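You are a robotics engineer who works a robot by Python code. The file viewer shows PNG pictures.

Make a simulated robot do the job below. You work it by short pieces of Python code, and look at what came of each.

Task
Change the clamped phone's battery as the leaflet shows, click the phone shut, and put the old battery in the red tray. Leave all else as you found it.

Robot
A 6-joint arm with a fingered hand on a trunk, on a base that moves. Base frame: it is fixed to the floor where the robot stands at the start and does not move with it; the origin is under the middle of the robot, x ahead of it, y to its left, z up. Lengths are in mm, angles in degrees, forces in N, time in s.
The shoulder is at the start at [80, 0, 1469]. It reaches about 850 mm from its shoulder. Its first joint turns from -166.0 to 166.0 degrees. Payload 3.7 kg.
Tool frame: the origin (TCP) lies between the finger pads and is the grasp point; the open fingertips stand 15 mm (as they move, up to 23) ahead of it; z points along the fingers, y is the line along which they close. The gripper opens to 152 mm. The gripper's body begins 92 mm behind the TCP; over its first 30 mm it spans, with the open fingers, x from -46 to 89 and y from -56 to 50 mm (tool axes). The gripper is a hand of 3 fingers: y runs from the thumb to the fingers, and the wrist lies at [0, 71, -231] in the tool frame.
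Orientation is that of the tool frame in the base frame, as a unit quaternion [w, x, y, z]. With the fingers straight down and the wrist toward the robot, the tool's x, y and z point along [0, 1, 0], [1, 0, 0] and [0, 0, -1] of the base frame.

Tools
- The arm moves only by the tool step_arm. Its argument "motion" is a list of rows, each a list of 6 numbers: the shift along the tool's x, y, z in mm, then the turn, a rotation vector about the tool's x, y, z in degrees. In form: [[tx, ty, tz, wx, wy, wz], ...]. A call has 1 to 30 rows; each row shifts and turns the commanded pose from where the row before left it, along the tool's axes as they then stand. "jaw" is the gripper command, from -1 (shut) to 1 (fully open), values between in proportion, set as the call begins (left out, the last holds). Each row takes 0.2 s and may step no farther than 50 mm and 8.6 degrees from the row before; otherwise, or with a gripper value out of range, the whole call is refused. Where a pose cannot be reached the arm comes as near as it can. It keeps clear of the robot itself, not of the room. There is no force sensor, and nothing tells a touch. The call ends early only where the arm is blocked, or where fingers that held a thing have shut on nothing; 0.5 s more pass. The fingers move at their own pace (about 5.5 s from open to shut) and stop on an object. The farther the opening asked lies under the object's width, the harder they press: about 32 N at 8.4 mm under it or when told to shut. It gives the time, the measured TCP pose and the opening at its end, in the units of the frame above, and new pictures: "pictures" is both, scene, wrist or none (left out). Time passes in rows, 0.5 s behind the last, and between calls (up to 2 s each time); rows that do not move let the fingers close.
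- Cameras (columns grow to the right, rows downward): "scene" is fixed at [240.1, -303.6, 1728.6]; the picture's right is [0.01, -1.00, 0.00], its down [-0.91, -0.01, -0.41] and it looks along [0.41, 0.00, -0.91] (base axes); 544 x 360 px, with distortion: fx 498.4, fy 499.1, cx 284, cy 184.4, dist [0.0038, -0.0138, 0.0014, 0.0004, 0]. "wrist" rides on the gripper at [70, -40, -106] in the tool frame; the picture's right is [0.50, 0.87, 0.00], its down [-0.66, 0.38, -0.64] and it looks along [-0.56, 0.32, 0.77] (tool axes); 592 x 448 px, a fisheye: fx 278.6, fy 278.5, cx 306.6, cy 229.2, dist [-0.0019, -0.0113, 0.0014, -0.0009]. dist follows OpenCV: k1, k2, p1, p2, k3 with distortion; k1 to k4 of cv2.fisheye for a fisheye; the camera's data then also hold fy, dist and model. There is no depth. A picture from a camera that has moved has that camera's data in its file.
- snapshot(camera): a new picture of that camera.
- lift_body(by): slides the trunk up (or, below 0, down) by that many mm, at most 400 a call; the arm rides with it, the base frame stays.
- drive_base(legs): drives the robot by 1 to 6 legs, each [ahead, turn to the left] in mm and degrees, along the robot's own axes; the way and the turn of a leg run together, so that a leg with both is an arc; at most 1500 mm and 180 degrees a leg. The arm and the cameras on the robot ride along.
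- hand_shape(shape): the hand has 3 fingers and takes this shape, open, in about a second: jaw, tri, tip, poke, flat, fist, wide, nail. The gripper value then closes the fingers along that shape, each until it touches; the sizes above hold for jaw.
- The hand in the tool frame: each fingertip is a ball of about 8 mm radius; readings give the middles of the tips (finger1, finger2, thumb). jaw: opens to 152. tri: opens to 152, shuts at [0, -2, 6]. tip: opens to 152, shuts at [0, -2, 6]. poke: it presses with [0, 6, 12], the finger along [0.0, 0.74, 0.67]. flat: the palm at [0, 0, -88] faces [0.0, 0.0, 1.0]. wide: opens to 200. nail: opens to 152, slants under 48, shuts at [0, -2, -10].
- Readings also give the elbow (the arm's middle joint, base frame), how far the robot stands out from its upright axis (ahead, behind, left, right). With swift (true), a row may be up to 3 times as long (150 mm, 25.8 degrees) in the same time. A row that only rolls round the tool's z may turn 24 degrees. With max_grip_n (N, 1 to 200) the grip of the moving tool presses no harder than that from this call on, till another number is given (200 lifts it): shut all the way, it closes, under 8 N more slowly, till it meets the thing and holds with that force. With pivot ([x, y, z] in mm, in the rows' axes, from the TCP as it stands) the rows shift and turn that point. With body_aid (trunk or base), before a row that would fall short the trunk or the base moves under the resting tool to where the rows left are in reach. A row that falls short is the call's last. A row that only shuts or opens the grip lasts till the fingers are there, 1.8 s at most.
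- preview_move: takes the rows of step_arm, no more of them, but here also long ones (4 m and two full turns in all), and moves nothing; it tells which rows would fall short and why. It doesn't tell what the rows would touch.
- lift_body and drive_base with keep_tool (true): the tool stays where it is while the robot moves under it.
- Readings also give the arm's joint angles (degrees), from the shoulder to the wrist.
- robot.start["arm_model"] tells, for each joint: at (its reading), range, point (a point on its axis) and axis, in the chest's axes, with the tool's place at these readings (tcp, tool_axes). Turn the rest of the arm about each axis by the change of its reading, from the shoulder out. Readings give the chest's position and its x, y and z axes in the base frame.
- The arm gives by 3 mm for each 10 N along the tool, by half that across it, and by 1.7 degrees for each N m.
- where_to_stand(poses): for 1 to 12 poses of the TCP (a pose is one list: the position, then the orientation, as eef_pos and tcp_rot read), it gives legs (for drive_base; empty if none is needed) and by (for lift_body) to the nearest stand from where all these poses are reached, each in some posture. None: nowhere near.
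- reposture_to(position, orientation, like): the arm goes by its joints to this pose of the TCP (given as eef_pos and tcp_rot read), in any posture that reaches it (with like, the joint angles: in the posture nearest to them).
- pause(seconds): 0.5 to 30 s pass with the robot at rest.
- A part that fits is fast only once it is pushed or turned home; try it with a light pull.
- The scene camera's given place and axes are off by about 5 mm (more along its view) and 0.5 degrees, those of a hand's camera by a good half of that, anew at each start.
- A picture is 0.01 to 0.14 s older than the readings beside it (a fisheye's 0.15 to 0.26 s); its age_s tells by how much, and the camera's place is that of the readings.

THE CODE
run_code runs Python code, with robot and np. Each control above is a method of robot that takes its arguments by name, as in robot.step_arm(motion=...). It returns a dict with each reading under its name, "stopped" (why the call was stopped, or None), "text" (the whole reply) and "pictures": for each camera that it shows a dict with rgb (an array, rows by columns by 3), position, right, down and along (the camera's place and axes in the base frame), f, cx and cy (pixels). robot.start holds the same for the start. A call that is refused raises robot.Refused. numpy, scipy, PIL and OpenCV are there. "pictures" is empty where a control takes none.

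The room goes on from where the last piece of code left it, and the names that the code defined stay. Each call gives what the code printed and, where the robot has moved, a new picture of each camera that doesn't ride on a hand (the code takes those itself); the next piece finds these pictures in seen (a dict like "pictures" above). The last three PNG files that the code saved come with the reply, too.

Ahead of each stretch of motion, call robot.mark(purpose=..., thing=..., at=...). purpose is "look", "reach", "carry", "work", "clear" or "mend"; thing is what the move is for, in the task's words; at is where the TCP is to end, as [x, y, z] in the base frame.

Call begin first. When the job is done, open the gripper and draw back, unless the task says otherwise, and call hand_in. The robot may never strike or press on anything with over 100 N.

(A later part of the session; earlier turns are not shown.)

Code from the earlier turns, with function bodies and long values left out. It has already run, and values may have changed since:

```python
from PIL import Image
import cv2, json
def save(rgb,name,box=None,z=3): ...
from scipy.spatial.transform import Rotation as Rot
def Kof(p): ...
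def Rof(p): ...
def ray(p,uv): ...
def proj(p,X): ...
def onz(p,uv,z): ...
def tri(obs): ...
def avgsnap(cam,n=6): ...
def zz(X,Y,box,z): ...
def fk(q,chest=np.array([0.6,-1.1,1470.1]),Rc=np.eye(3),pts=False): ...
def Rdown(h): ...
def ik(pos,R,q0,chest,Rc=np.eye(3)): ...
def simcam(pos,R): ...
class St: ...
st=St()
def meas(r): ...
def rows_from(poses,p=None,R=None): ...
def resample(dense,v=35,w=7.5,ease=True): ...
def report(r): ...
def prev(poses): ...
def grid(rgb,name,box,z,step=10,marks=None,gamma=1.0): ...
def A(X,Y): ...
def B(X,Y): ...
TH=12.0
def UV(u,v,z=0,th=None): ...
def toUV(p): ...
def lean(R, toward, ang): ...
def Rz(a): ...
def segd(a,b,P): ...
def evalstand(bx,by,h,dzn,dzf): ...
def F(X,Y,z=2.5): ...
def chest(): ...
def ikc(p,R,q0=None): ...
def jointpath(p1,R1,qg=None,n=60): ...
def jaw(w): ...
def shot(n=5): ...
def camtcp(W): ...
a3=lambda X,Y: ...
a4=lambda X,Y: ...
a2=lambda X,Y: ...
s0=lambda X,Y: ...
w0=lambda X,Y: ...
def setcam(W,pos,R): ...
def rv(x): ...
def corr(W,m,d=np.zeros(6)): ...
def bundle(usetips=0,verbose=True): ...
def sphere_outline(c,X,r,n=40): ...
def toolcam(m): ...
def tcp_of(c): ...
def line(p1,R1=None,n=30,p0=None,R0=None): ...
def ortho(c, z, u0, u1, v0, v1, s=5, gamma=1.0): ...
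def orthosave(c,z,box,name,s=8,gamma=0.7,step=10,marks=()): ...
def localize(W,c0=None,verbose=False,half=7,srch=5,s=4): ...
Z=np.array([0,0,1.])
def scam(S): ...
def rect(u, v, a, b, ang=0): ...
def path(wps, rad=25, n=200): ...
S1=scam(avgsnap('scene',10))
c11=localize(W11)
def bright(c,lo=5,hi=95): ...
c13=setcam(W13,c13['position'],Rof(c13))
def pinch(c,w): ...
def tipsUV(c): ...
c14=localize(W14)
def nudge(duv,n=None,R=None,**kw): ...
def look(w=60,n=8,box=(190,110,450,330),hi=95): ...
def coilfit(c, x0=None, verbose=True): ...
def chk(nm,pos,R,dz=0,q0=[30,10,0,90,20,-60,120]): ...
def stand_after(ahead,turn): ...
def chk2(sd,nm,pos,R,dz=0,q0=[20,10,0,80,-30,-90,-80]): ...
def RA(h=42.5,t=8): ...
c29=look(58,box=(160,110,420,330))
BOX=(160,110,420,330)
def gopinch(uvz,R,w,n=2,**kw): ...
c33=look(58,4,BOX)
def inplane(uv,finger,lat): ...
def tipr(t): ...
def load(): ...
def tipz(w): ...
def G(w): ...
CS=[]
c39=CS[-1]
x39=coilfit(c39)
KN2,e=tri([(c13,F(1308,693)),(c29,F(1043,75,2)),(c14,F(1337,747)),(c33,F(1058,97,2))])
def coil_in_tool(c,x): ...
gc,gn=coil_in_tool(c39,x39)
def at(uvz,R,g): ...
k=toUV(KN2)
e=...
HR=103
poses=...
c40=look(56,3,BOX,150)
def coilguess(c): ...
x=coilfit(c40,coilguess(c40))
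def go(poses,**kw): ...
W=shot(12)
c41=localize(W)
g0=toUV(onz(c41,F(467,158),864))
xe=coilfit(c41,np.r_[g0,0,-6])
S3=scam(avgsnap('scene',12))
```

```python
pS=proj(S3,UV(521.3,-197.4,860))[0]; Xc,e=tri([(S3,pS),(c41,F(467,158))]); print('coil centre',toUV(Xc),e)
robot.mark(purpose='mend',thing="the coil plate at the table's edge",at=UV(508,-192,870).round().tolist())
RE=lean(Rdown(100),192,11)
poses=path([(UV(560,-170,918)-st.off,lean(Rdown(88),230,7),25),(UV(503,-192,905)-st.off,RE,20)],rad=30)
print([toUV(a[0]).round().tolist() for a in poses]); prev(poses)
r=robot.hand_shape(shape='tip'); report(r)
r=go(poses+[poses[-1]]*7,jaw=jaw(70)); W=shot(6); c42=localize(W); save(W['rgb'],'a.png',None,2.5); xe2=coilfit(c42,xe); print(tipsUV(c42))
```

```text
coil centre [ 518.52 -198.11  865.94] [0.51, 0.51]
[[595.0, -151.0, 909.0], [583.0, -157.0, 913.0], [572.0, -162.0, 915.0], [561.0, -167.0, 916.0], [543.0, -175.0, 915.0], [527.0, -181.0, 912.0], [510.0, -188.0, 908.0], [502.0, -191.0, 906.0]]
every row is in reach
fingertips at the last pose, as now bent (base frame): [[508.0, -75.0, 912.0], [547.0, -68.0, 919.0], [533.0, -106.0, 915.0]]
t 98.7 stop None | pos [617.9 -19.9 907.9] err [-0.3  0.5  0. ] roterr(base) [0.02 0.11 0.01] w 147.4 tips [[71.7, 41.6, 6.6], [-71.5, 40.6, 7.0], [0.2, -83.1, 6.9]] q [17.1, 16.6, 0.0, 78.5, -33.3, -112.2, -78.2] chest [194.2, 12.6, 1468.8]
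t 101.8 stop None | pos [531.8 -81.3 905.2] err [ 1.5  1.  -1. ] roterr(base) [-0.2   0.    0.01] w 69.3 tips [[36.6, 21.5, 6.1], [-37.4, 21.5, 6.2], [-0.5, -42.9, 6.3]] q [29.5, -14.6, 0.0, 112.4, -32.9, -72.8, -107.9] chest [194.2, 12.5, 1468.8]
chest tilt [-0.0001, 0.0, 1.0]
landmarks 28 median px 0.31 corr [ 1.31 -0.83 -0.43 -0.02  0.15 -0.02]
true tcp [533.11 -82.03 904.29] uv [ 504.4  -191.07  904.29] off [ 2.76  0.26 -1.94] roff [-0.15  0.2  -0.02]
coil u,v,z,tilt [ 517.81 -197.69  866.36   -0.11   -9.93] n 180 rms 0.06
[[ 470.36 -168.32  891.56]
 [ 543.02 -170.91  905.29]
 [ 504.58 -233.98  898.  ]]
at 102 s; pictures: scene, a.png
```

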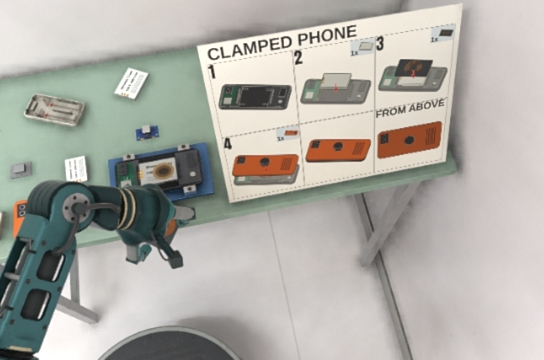

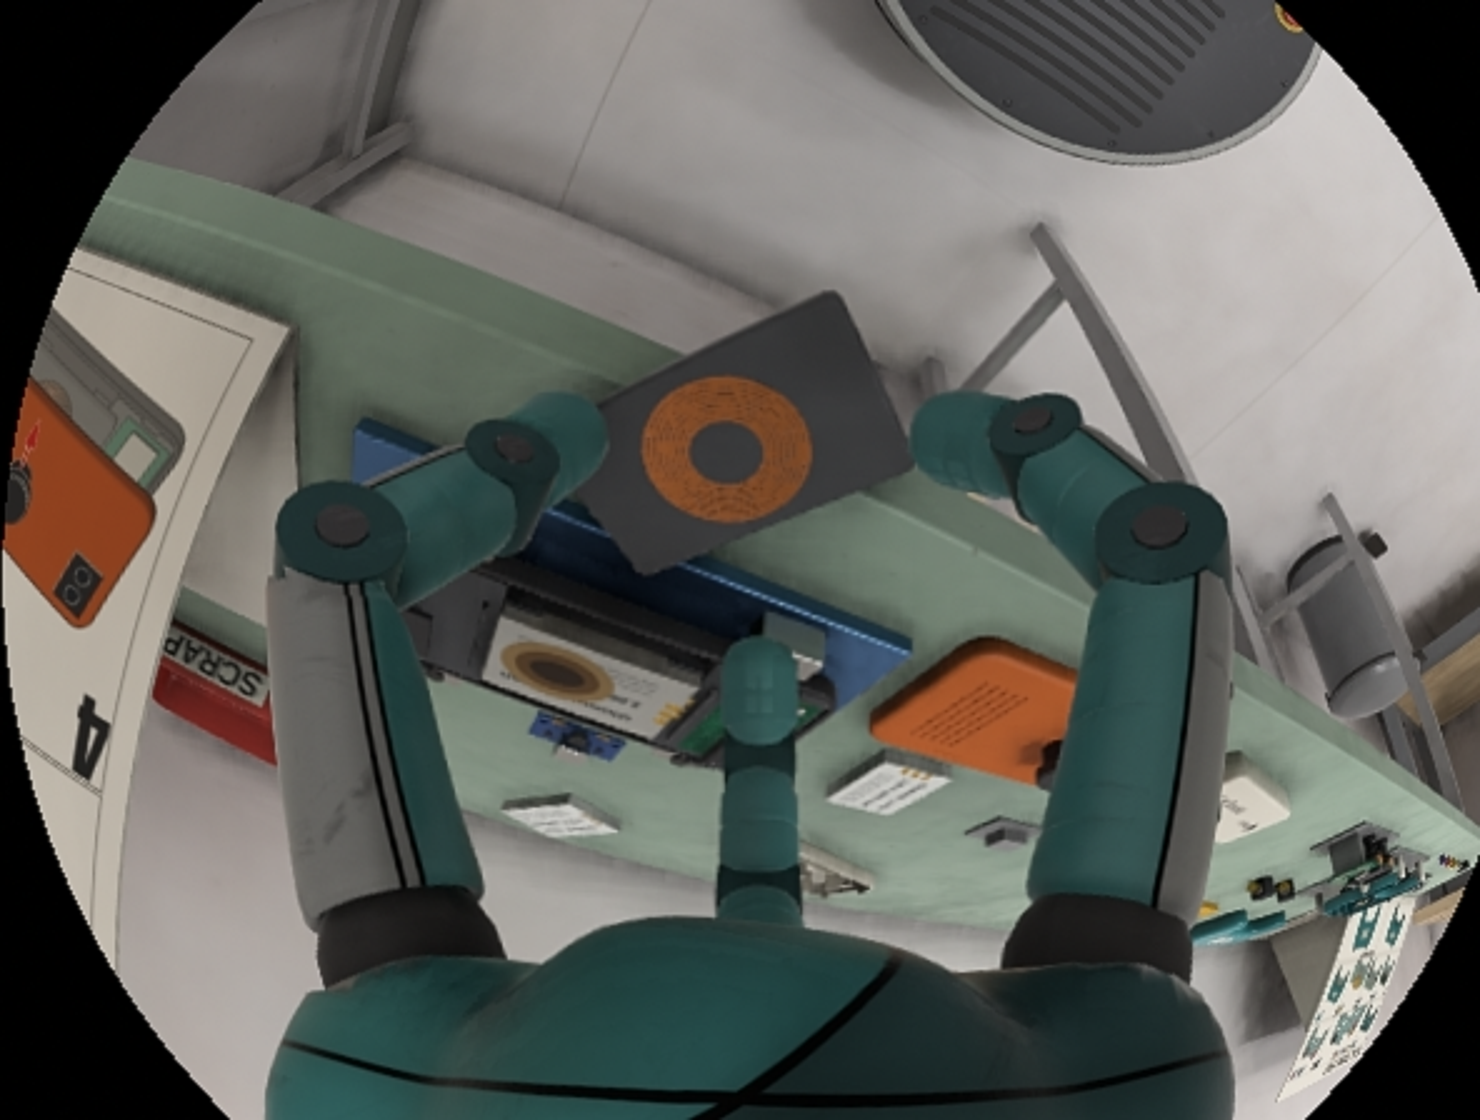

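```python
def planeview(c,x,yaw,name,a=60,b=45,s=10,gamma=0.6,marks=()):
    Rm=rv([x[3],x[4],0])@Rz(yaw); A_,B_=np.meshgrid((np.arange(2*a*s)+.5)/s-a,b-(np.arange(2*b*s)+.5)/s)
    P=np.stack([A_,B_,0*A_],-1).reshape(-1,3)@Rm.T+x[:3]; px=proj(c,UV(P[:,0],P[:,1],P[:,2]).T).astype(np.float32).reshape(*A_.shape,2)
    im=cv2.remap(c['rgb'],px[...,0],px[...,1],cv2.INTER_CUBIC); im=(255*(im/255.)**gamma).astype(np.uint8)
    for m in marks:
        pts=np.stack([(m[:,0]+a)*s,(b-m[:,1])*s],1); cv2.polylines(im,[(pts*16).astype(np.int32)],False,(255,0,255),1,cv2.LINE_AA,4)
    Image.fromarray(im).save(name)
W=shot(20); c42b=setcam(W,c42['position'],Rof(c42))
planeview(bright(c42b,5,150),xe2,-33,'a.png',marks=[rect(0,0,82.5,50.5)],gamma=0.8)
grid(bright(c42b,3,110)['rgb'],'b.png',(150,180,310,310),9,gamma=0.7)
S4=scam(avgsnap('scene',12)); orthosave(S4,886,(560,670,-290,-120),'c.png',8,0.6)
```

```text
at 102 s; pictures: a.png, b.png, c.png
```

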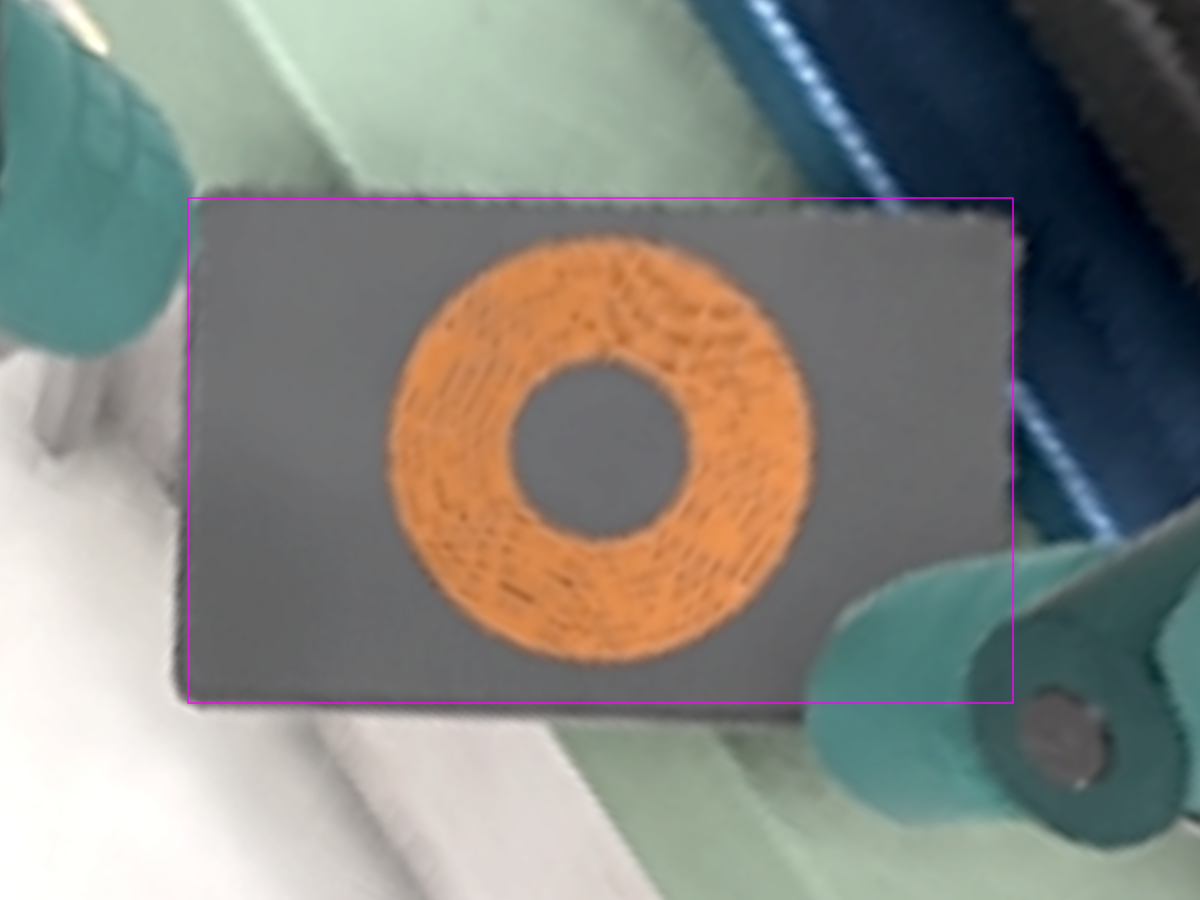

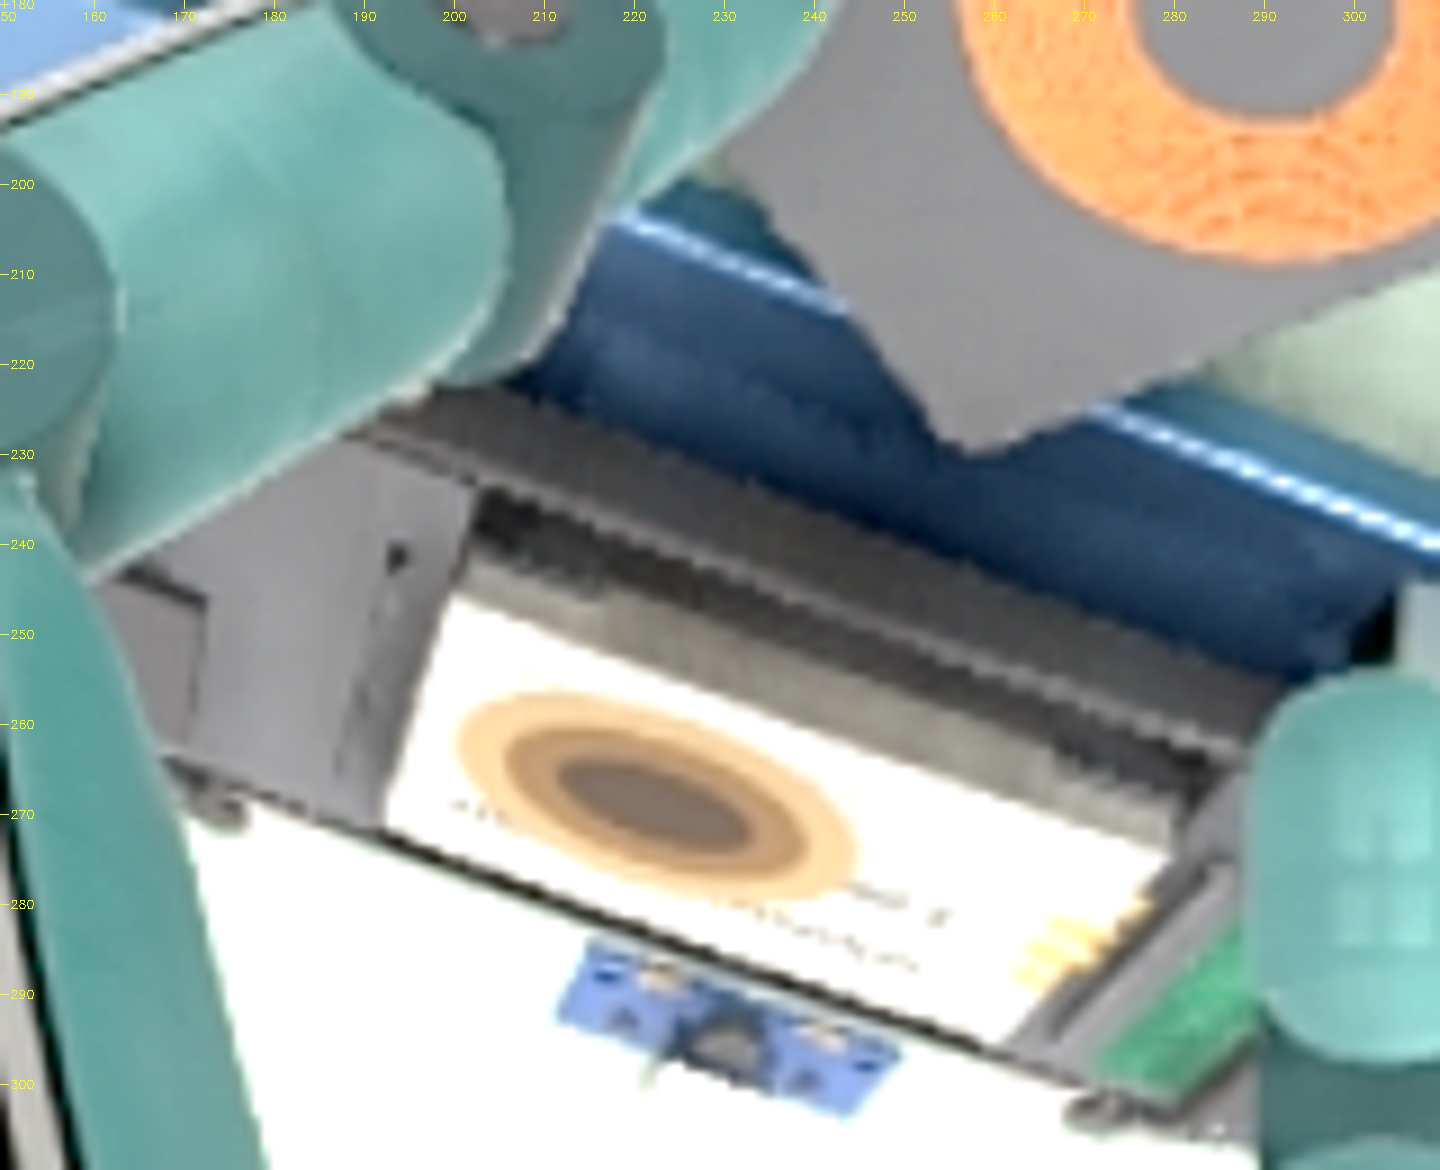

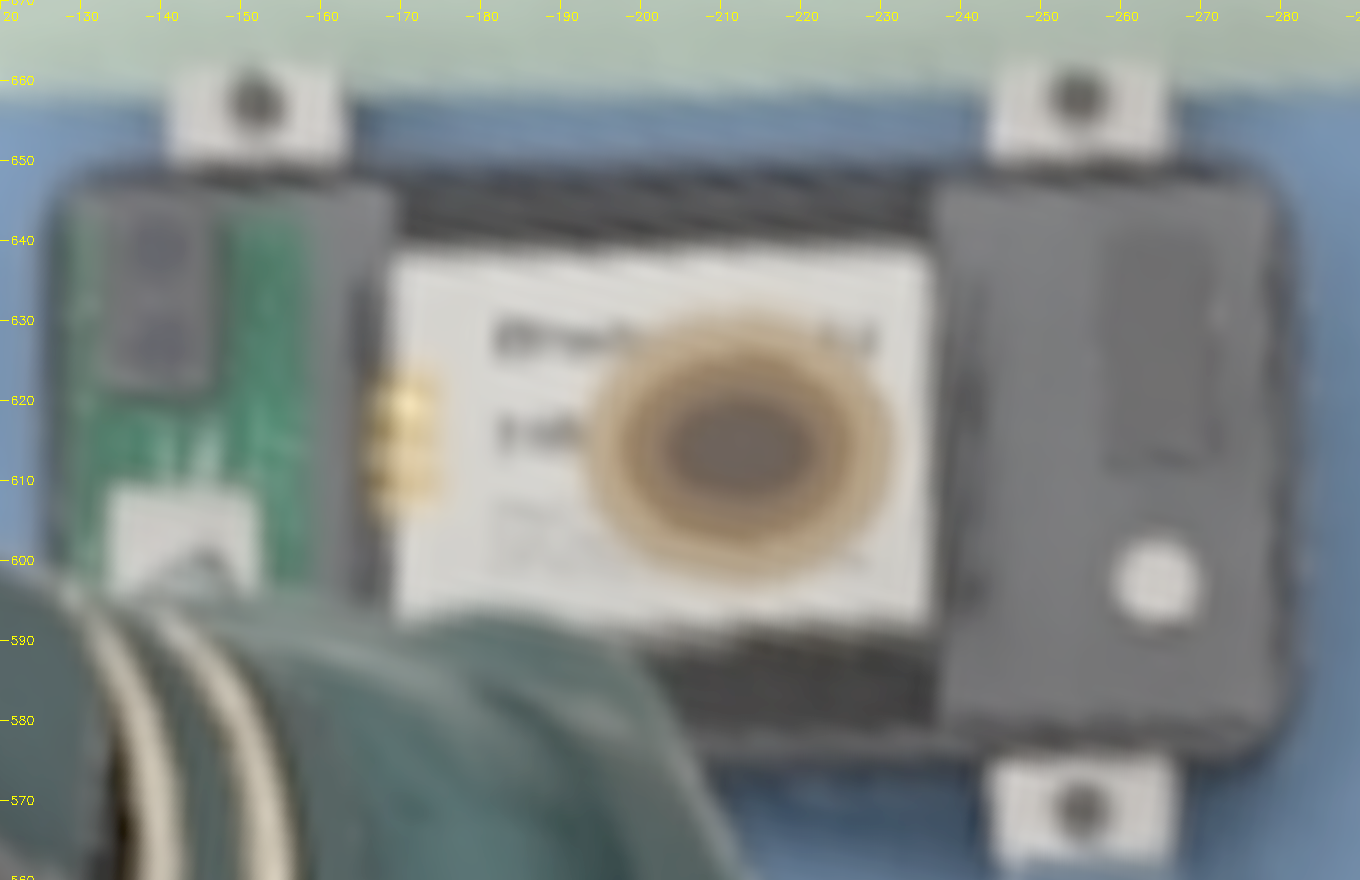

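```python
print('edge z',[ (lambda o,d:(toUV(o)+toUV(d)*(516.5-toUV(o)[0])/toUV(d)[0]).round(1))(*ray(c42,F(*a))) for a in [(400,287),(560,360),(900,517),(1080,605)]])
YE=-34.9
def plateframe(x,yaw): return Rz(TH)@rv([x[3],x[4],0])@Rz(yaw),UV(*x[:3])
def tips_in(c,x,yaw):
    Rm,o=plateframe(x,yaw); return np.array([Rm.T@(c['tcp']+c['Rt']@np.array(t)-o) for t in c['r']['fingertips']]).round(1)
RE=lean(Rdown(YE+TH+120),192,12); G3=np.array([0,0,6.])
Rm,o=plateframe(xe2,YE); cen=o+Rm@np.array([-10.7,0.3,-1.4]); print(toUV(cen))
st.off=c42['tcp']-st.p+Z*1.5
robot.mark(purpose='mend',thing="the coil plate at the table's edge",at=(cen-RE@G3).round().tolist())
r=go(resample(line(cen-RE@G3+Z*12-st.off,RE),v=8)); W=shot(4); c43=localize(W); xe3=coilfit(c43,xe2); print(tips_in(c43,xe3,YE),tipsUV(c43)); save(W['rgb'],'a.png',None,2.5)
```

```text
edge z [array([ 516.5, -291.8,  856.9]), array([ 516.5, -244.6,  860.3]), array([ 516.5, -146.4,  861.3]), array([516.5, -72.4, 859.8])]
[ 509.57 -191.33  863.49]
t 103.2 stop None | pos [535.6 -81.1 881.1] err [ 1.4  0.6 -0.7] roterr(base) [ 0.09 -0.17 -0.06] w 69.3 tips [[36.6, 21.5, 6.1], [-37.4, 21.5, 6.2], [-0.5, -42.9, 6.3]] q [29.9, -14.0, 0.0, 106.8, -33.7, -69.5, -102.3] chest [194.2, 12.5, 1468.8]
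chest tilt [0.0, 0.0, 1.0]
landmarks 23 median px 0.25 corr [ 0.96 -1.02  0.93 -0.11  0.18  0.09]
true tcp [535.87 -83.46 880.58] uv [ 506.81 -193.05  880.58] off [ 1.64 -1.74 -1.21] roff [0.13 0.12 0.11]
coil u,v,z,tilt [ 518.14 -197.65  865.76   -0.11  -10.27] n 180 rms 0.07
[[-51.9  -0.7   9.6]
 [ 12.1  36.3  11.6]
 [ 12.5 -37.9  10. ]] [[ 474.14 -168.53  867.54]
 [ 546.31 -174.76  882.63]
 [ 505.09 -235.82  873.65]]
at 103 s; pictures: scene, a.png
```

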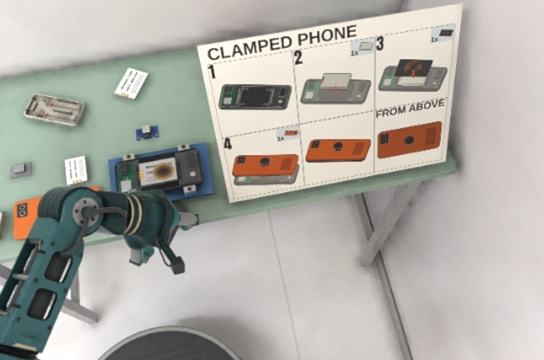

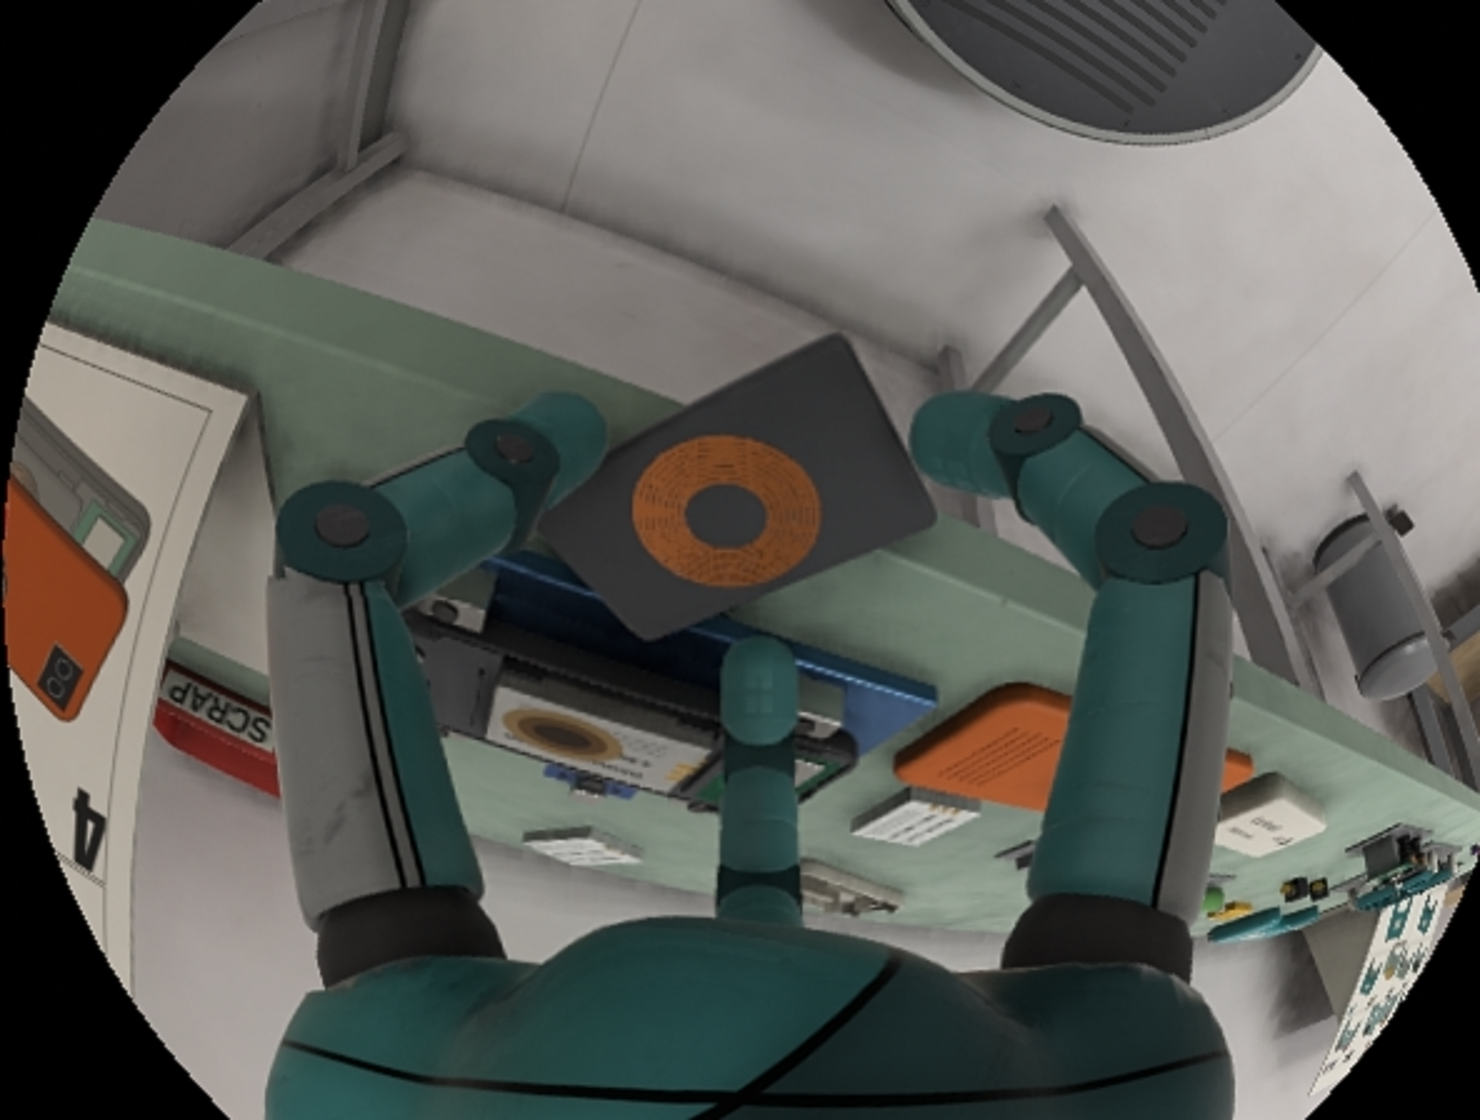

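```python
Rm,o=plateframe(xe3,YE)
r=go([(st.p+Rm@np.array(d),st.R) for d in ([-1.5,0.9,-3],[-1.5,0.9,-7.5],[-1.5,0.9,-11.8])]); W=shot(4); c44=localize(W); xe4=coilfit(c44,xe3); print(tips_in(c44,xe4,YE),tipsUV(c44)); save(W['rgb'],'a.png',None,2.5)
```

```text
t 104.1 stop None | pos [536.2 -78.4 868.8] err [ 0.9  1.5 -1.3] roterr(base) [ 0.09 -0.17 -0.06] w 69.3 tips [[36.6, 21.5, 6.1], [-37.4, 21.5, 6.2], [-0.5, -42.9, 6.3]] q [29.1, -13.7, 0.0, 103.9, -34.6, -67.8, -100.1] chest [194.4, 12.4, 1468.8]
chest tilt [0.0001, 0.0, 1.0]
landmarks 25 median px 0.35 corr [-0.01 -0.4   0.03 -0.05  0.1   0.02]
true tcp [536.98 -80.13 868.88] uv [ 508.58 -190.02  868.88] off [ 1.7  -0.23 -1.17] roff [ 0.13  0.06 -0.09]
coil u,v,z,tilt [ 518.49 -197.42  865.79   -0.21  -10.25] n 180 rms 0.08
[[-54.1   1.4  -2.2]
 [ 10.1  38.2  -0.1]
 [ 10.2 -36.   -1.8]] [[ 476.01 -165.39  855.79]
 [ 548.15 -171.86  870.97]
 [ 506.73 -232.78  861.95]]
at 104 s; pictures: scene, a.png
```

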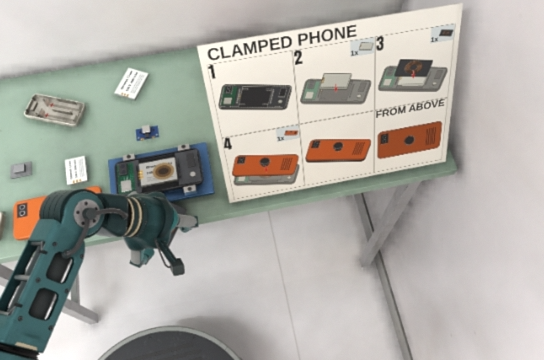

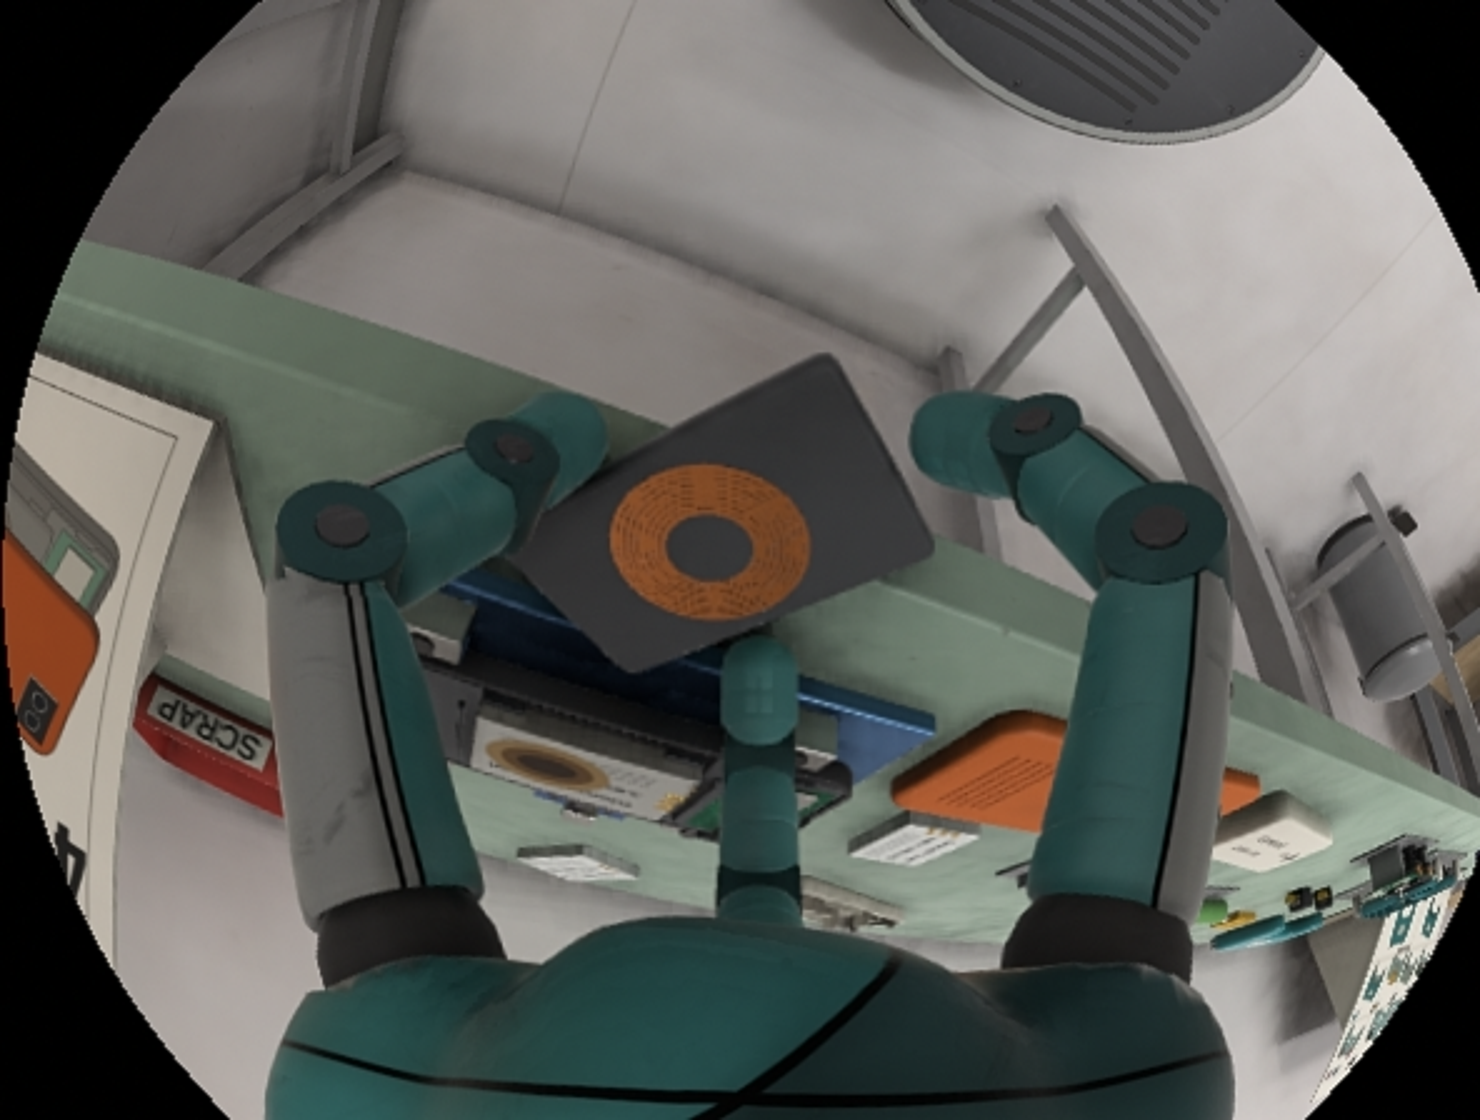

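```python
pn=st.p+Rm@np.array([0.5,-0.5,-0.9])
r=go([(pn,st.R)]*3,jaw=jaw(50),max_grip_n=6); W=shot(4); c45=localize(W); xe5=coilfit(c45,xe4); print(tips_in(c45,xe5,YE),tipsUV(c45)); save(W['rgb'],'a.png',None,2.5)
planeview(bright(c45,5,150),xe5,YE,'b.png',marks=[rect(0,0,82.5,50.5)],gamma=0.8)
```

```text
t 105.1 stop None | pos [535.8 -78.3 868.1] err [ 0.1  2.2 -1.1] roterr(base) [ 0.09 -0.17 -0.06] w 58.2 tips [[31.7, 19.6, 5.9], [-33.4, 19.3, 6.4], [-0.4, -36.7, 5.6]] q [29.3, -13.5, 0.0, 103.8, -34.5, -67.8, -100.3] chest [194.3, 12.5, 1468.8]
chest tilt [0.0, 0.0, 1.0]
landmarks 24 median px 0.3 corr [-0.19  0.19  0.45 -0.01  0.06 -0.03]
true tcp [537.74 -81.27 868.42] uv [ 509.09 -191.29  868.42] off [ 2.04 -0.75 -0.77] roff [ 0.14  0.06 -0.11]
coil u,v,z,tilt [ 519.35 -197.01  866.4    -0.14  -10.79] n 180 rms 0.07
[[-48.4   0.5  -2.5]
 [  8.2  32.6  -1.7]
 [  7.5 -32.4  -1.9]] [[ 481.1  -168.97  856.5 ]
 [ 544.61 -174.99  869.45]
 [ 507.5  -227.88  862.28]]
at 105 s; pictures: scene, a.png, b.png
```

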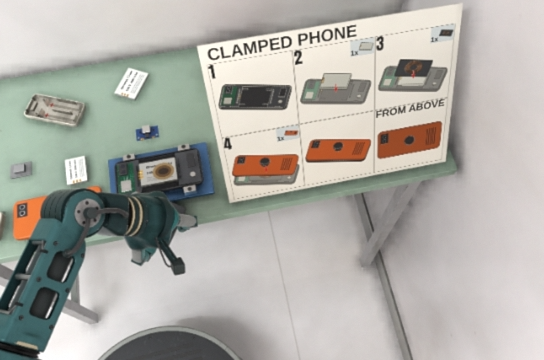

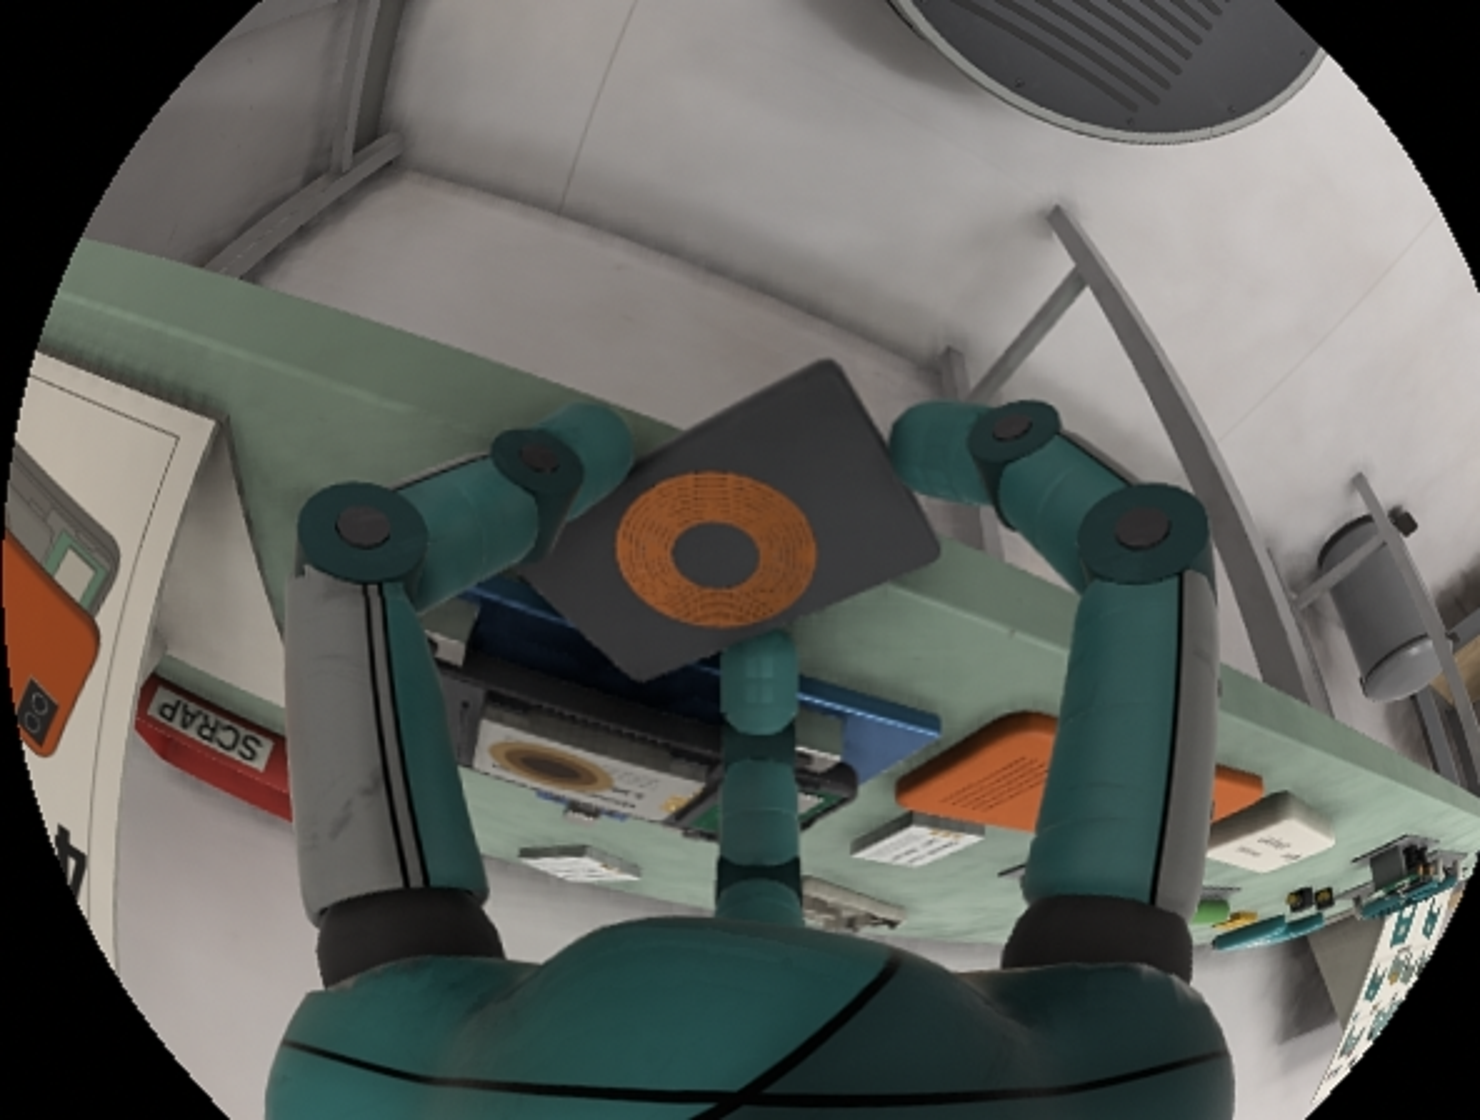

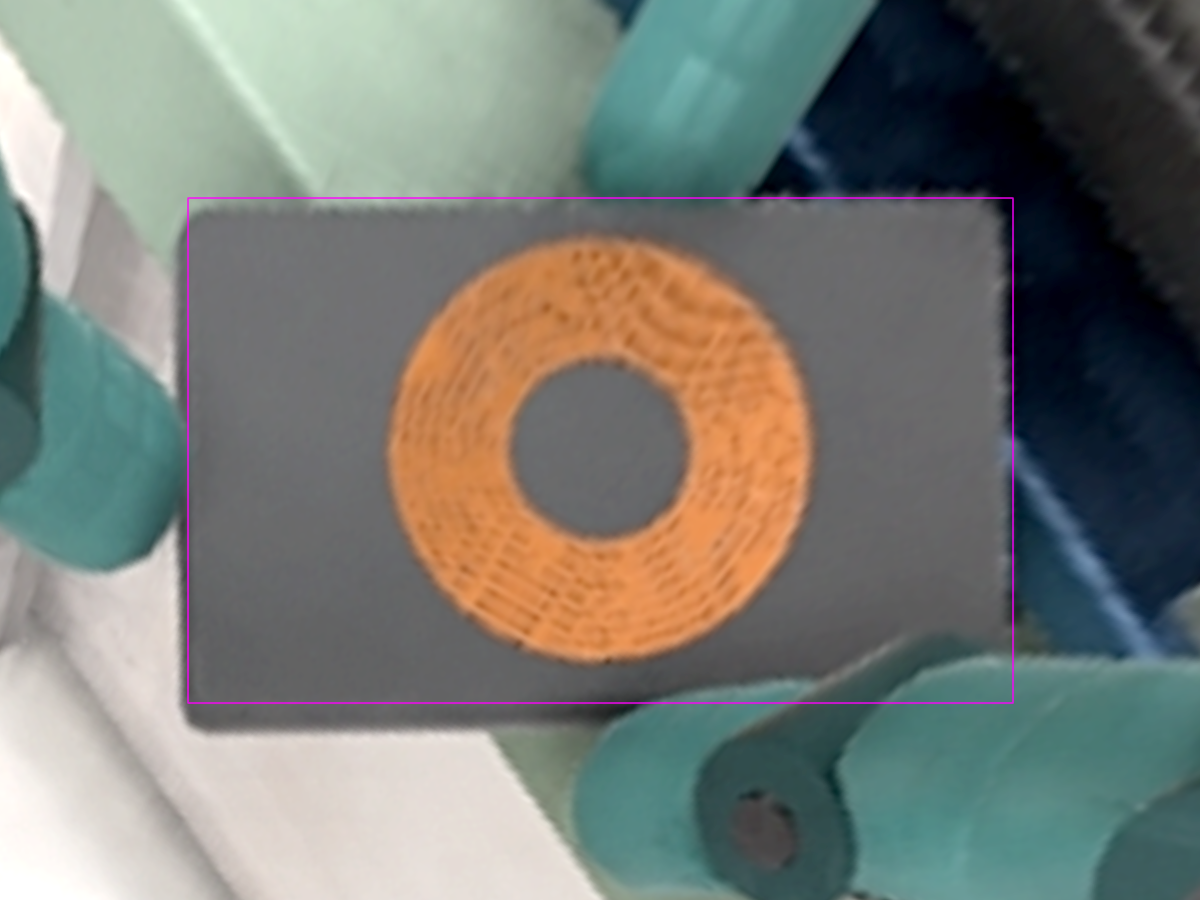

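```python
YE=-34.0
r=go([(st.p+UV(*d),st.R) for d in ([1.5,0,2],[3,0,5],[4,0,8])]); W=shot(4); c46=localize(W); xe6=coilfit(c46,xe5+[4,0,8,0,0]); print(tips_in(c46,xe6,YE)); save(W['rgb'],'a.png',None,2.0)
print(coil_in_tool(c45,xe5),coil_in_tool(c46,xe6))
KN2,e=tri([(c13,F(1308,693)),(c29,F(1043,75,2)),(c41,F(1243,351)),(S1,(55.3,208.3))]); print('knob',toUV(KN2),e, toUV(onz(c41,F(1243,351),880.3)))
grid(c11['rgb'],'b.png',(230,100,400,230),7,gamma=0.6); grid(c41['rgb'],'c.png',(450,100,550,180),10,gamma=0.6)
```

```text
t 106.2 stop None | pos [540.9 -80.2 877.1] err [ 1.3 -0.5 -0.1] roterr(base) [ 0.09 -0.17 -0.06] w 58.0 tips [[31.7, 19.6, 5.9], [-32.3, 19.1, 6.2], [-0.4, -36.7, 5.6]] q [28.9, -13.1, 0.0, 105.1, -34.3, -69.5, -101.0] chest [194.5, 12.5, 1468.8]
chest tilt [0.0002, 0.0, 1.0]
landmarks 25 median px 0.34 corr [-0.04 -0.74 -0.16 -0.06  0.1   0.05]
true tcp [541.8  -80.64 876.15] uv [ 513.19 -191.52  876.15] off [ 2.19 -0.96 -1.04] roff [ 0.13  0.02 -0.07]
coil u,v,z,tilt [ 523.99 -197.7   874.29   -0.09  -10.84] n 180 rms 0.08
[[-49.1   1.2  -2.6]
 [  7.1  31.8  -1.6]
 [  6.3 -32.4  -1.9]]
(array([-10.08,  -4.86,   4.09]), array([-0.02,  0.01, -1.  ])) (array([-10.67,  -5.27,   4.06]), array([-0.02,  0.01, -1.  ]))
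knob [579.95 -15.22 882.72] [0.79, 0.59, 0.57, 0.31] [581.16 -11.98 880.3 ]
at 106 s; pictures: scene, a.png, b.png, c.png
```

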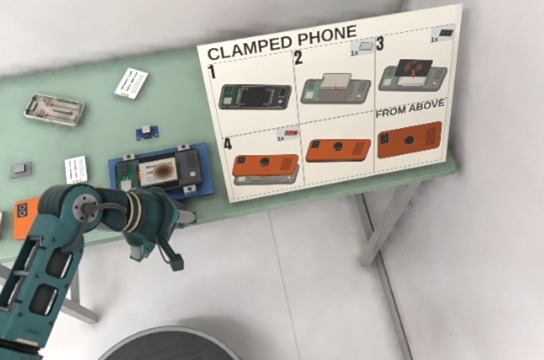

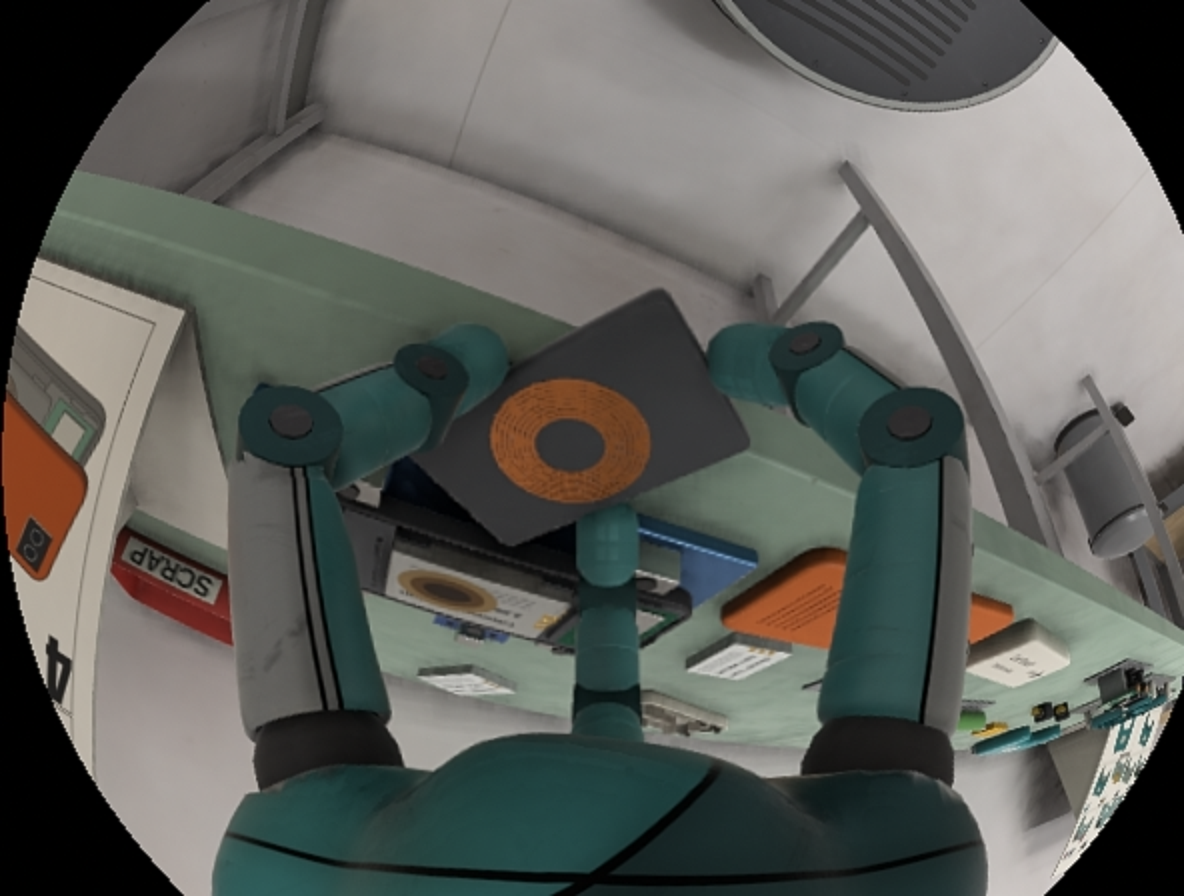

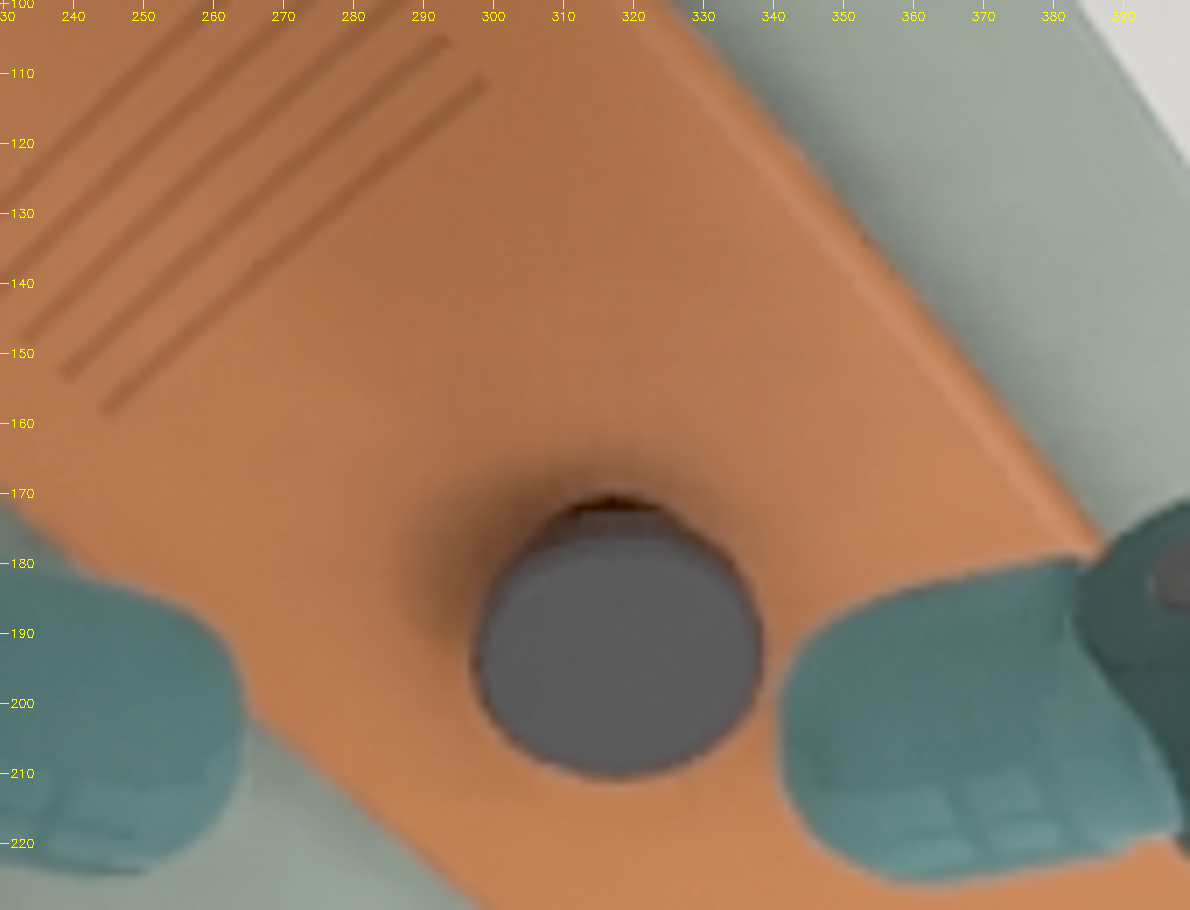

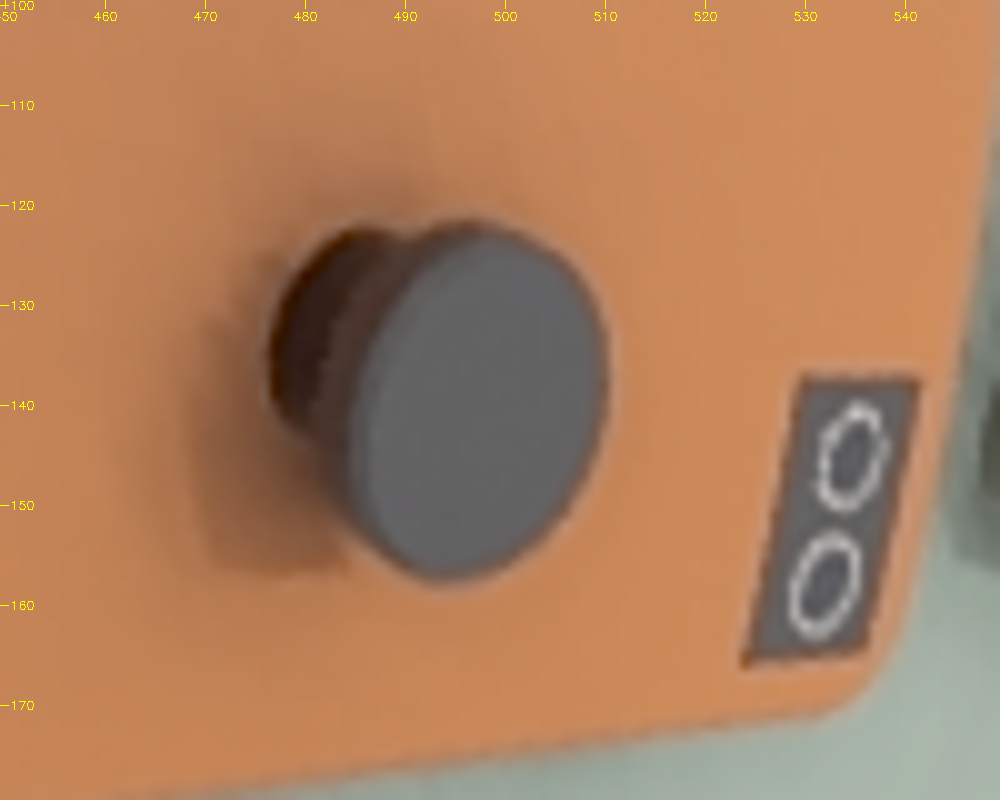

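```python
KN2,e=tri([(c11,zz(620,659,(230,100),7)),(c13,F(1308,693)),(c29,F(1043,75,2)),(c41,zz(480,408,(450,100),10))]); k=toUV(KN2); print('knob',k,e)
gc,gn=coil_in_tool(c46,xe6)
def level(h,n):  # tool pose of that heading in which the tool-frame normal n points straight up
    R=Rdown(h); a=R@n; ax=np.cross(a,Z); return Rot.from_rotvec(ax/max(np.linalg.norm(ax),1e-9)*np.arcsin(np.linalg.norm(ax))).as_matrix()@R
RK=level(102,gn); st.off=np.array([1.5,-1.8,-0.8])
poses=path([(at((545,-185,900),lean(level(99,gn),192,6),gc),lean(level(99,gn),192,6),10),(at((k[0],k[1],906),RK,gc),RK,22),(at((k[0],k[1],k[2]+11),RK,gc),RK,6)],rad=14)
print([toUV(p_+R_@gc).round().tolist() for p_,R_ in poses]); prev(poses)
robot.mark(purpose='carry',thing="the coil plate",at=(poses[-1][0]-8*Z).round().tolist())
r=go(poses); W=shot(4); c47=localize(W); x47=coilfit(c47,coilguess(c47)); print(coil_in_tool(c47,x47)); save(W['rgb'],'a.png',None,2.0)
```

```text
knob [581.06 -11.73 880.07] [0.35, 1.08, 0.15, 0.69]
[[525.0, -195.0, 879.0], [531.0, -191.0, 885.0], [536.0, -188.0, 892.0], [543.0, -180.0, 899.0], [548.0, -162.0, 902.0], [553.0, -141.0, 902.0], [557.0, -121.0, 903.0], [561.0, -100.0, 904.0], [565.0, -80.0, 904.0], [570.0, -59.0, 905.0], [574.0, -39.0, 906.0], [578.0, -19.0, 906.0], [580.0, -10.0, 900.0], [580.0, -10.0, 895.0], [580.0, -10.0, 892.0]]
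every row is in reach
fingertips at the last pose, as now bent (base frame): [[524.0, 127.0, 889.0], [586.0, 140.0, 890.0], [566.0, 79.0, 889.0]]
t 109.7 stop None | pos [558.3 115.1 895.2] err [ 0.6  1.1 -0.5] roterr(base) [ 0.15 -0.02 -0.18] w 58.0 tips [[31.7, 19.6, 5.9], [-32.3, 19.1, 6.2], [-0.4, -36.7, 5.6]] q [-14.1, 0.9, 0.0, 96.4, -39.5, -105.4, -80.6] chest [194.5, 12.6, 1468.8]
chest tilt [0.0001, 0.0001, 1.0]
landmarks 27 median px 0.34 corr [ 0.42 -4.07  1.05 -0.06  0.26  0.38]
true tcp [558.15 110.47 896.54] uv [568.92  -8.   896.54] off [ 0.46 -3.57  0.8 ] roff [0.18 0.19 0.11]
coil u,v,z,tilt [579.64 -13.29 892.74   0.19   0.12] n 180 rms 0.09
(array([-10.64,  -5.35,   3.93]), array([-0.02,  0.01, -1.  ]))
at 110 s; pictures: scene, a.png
```

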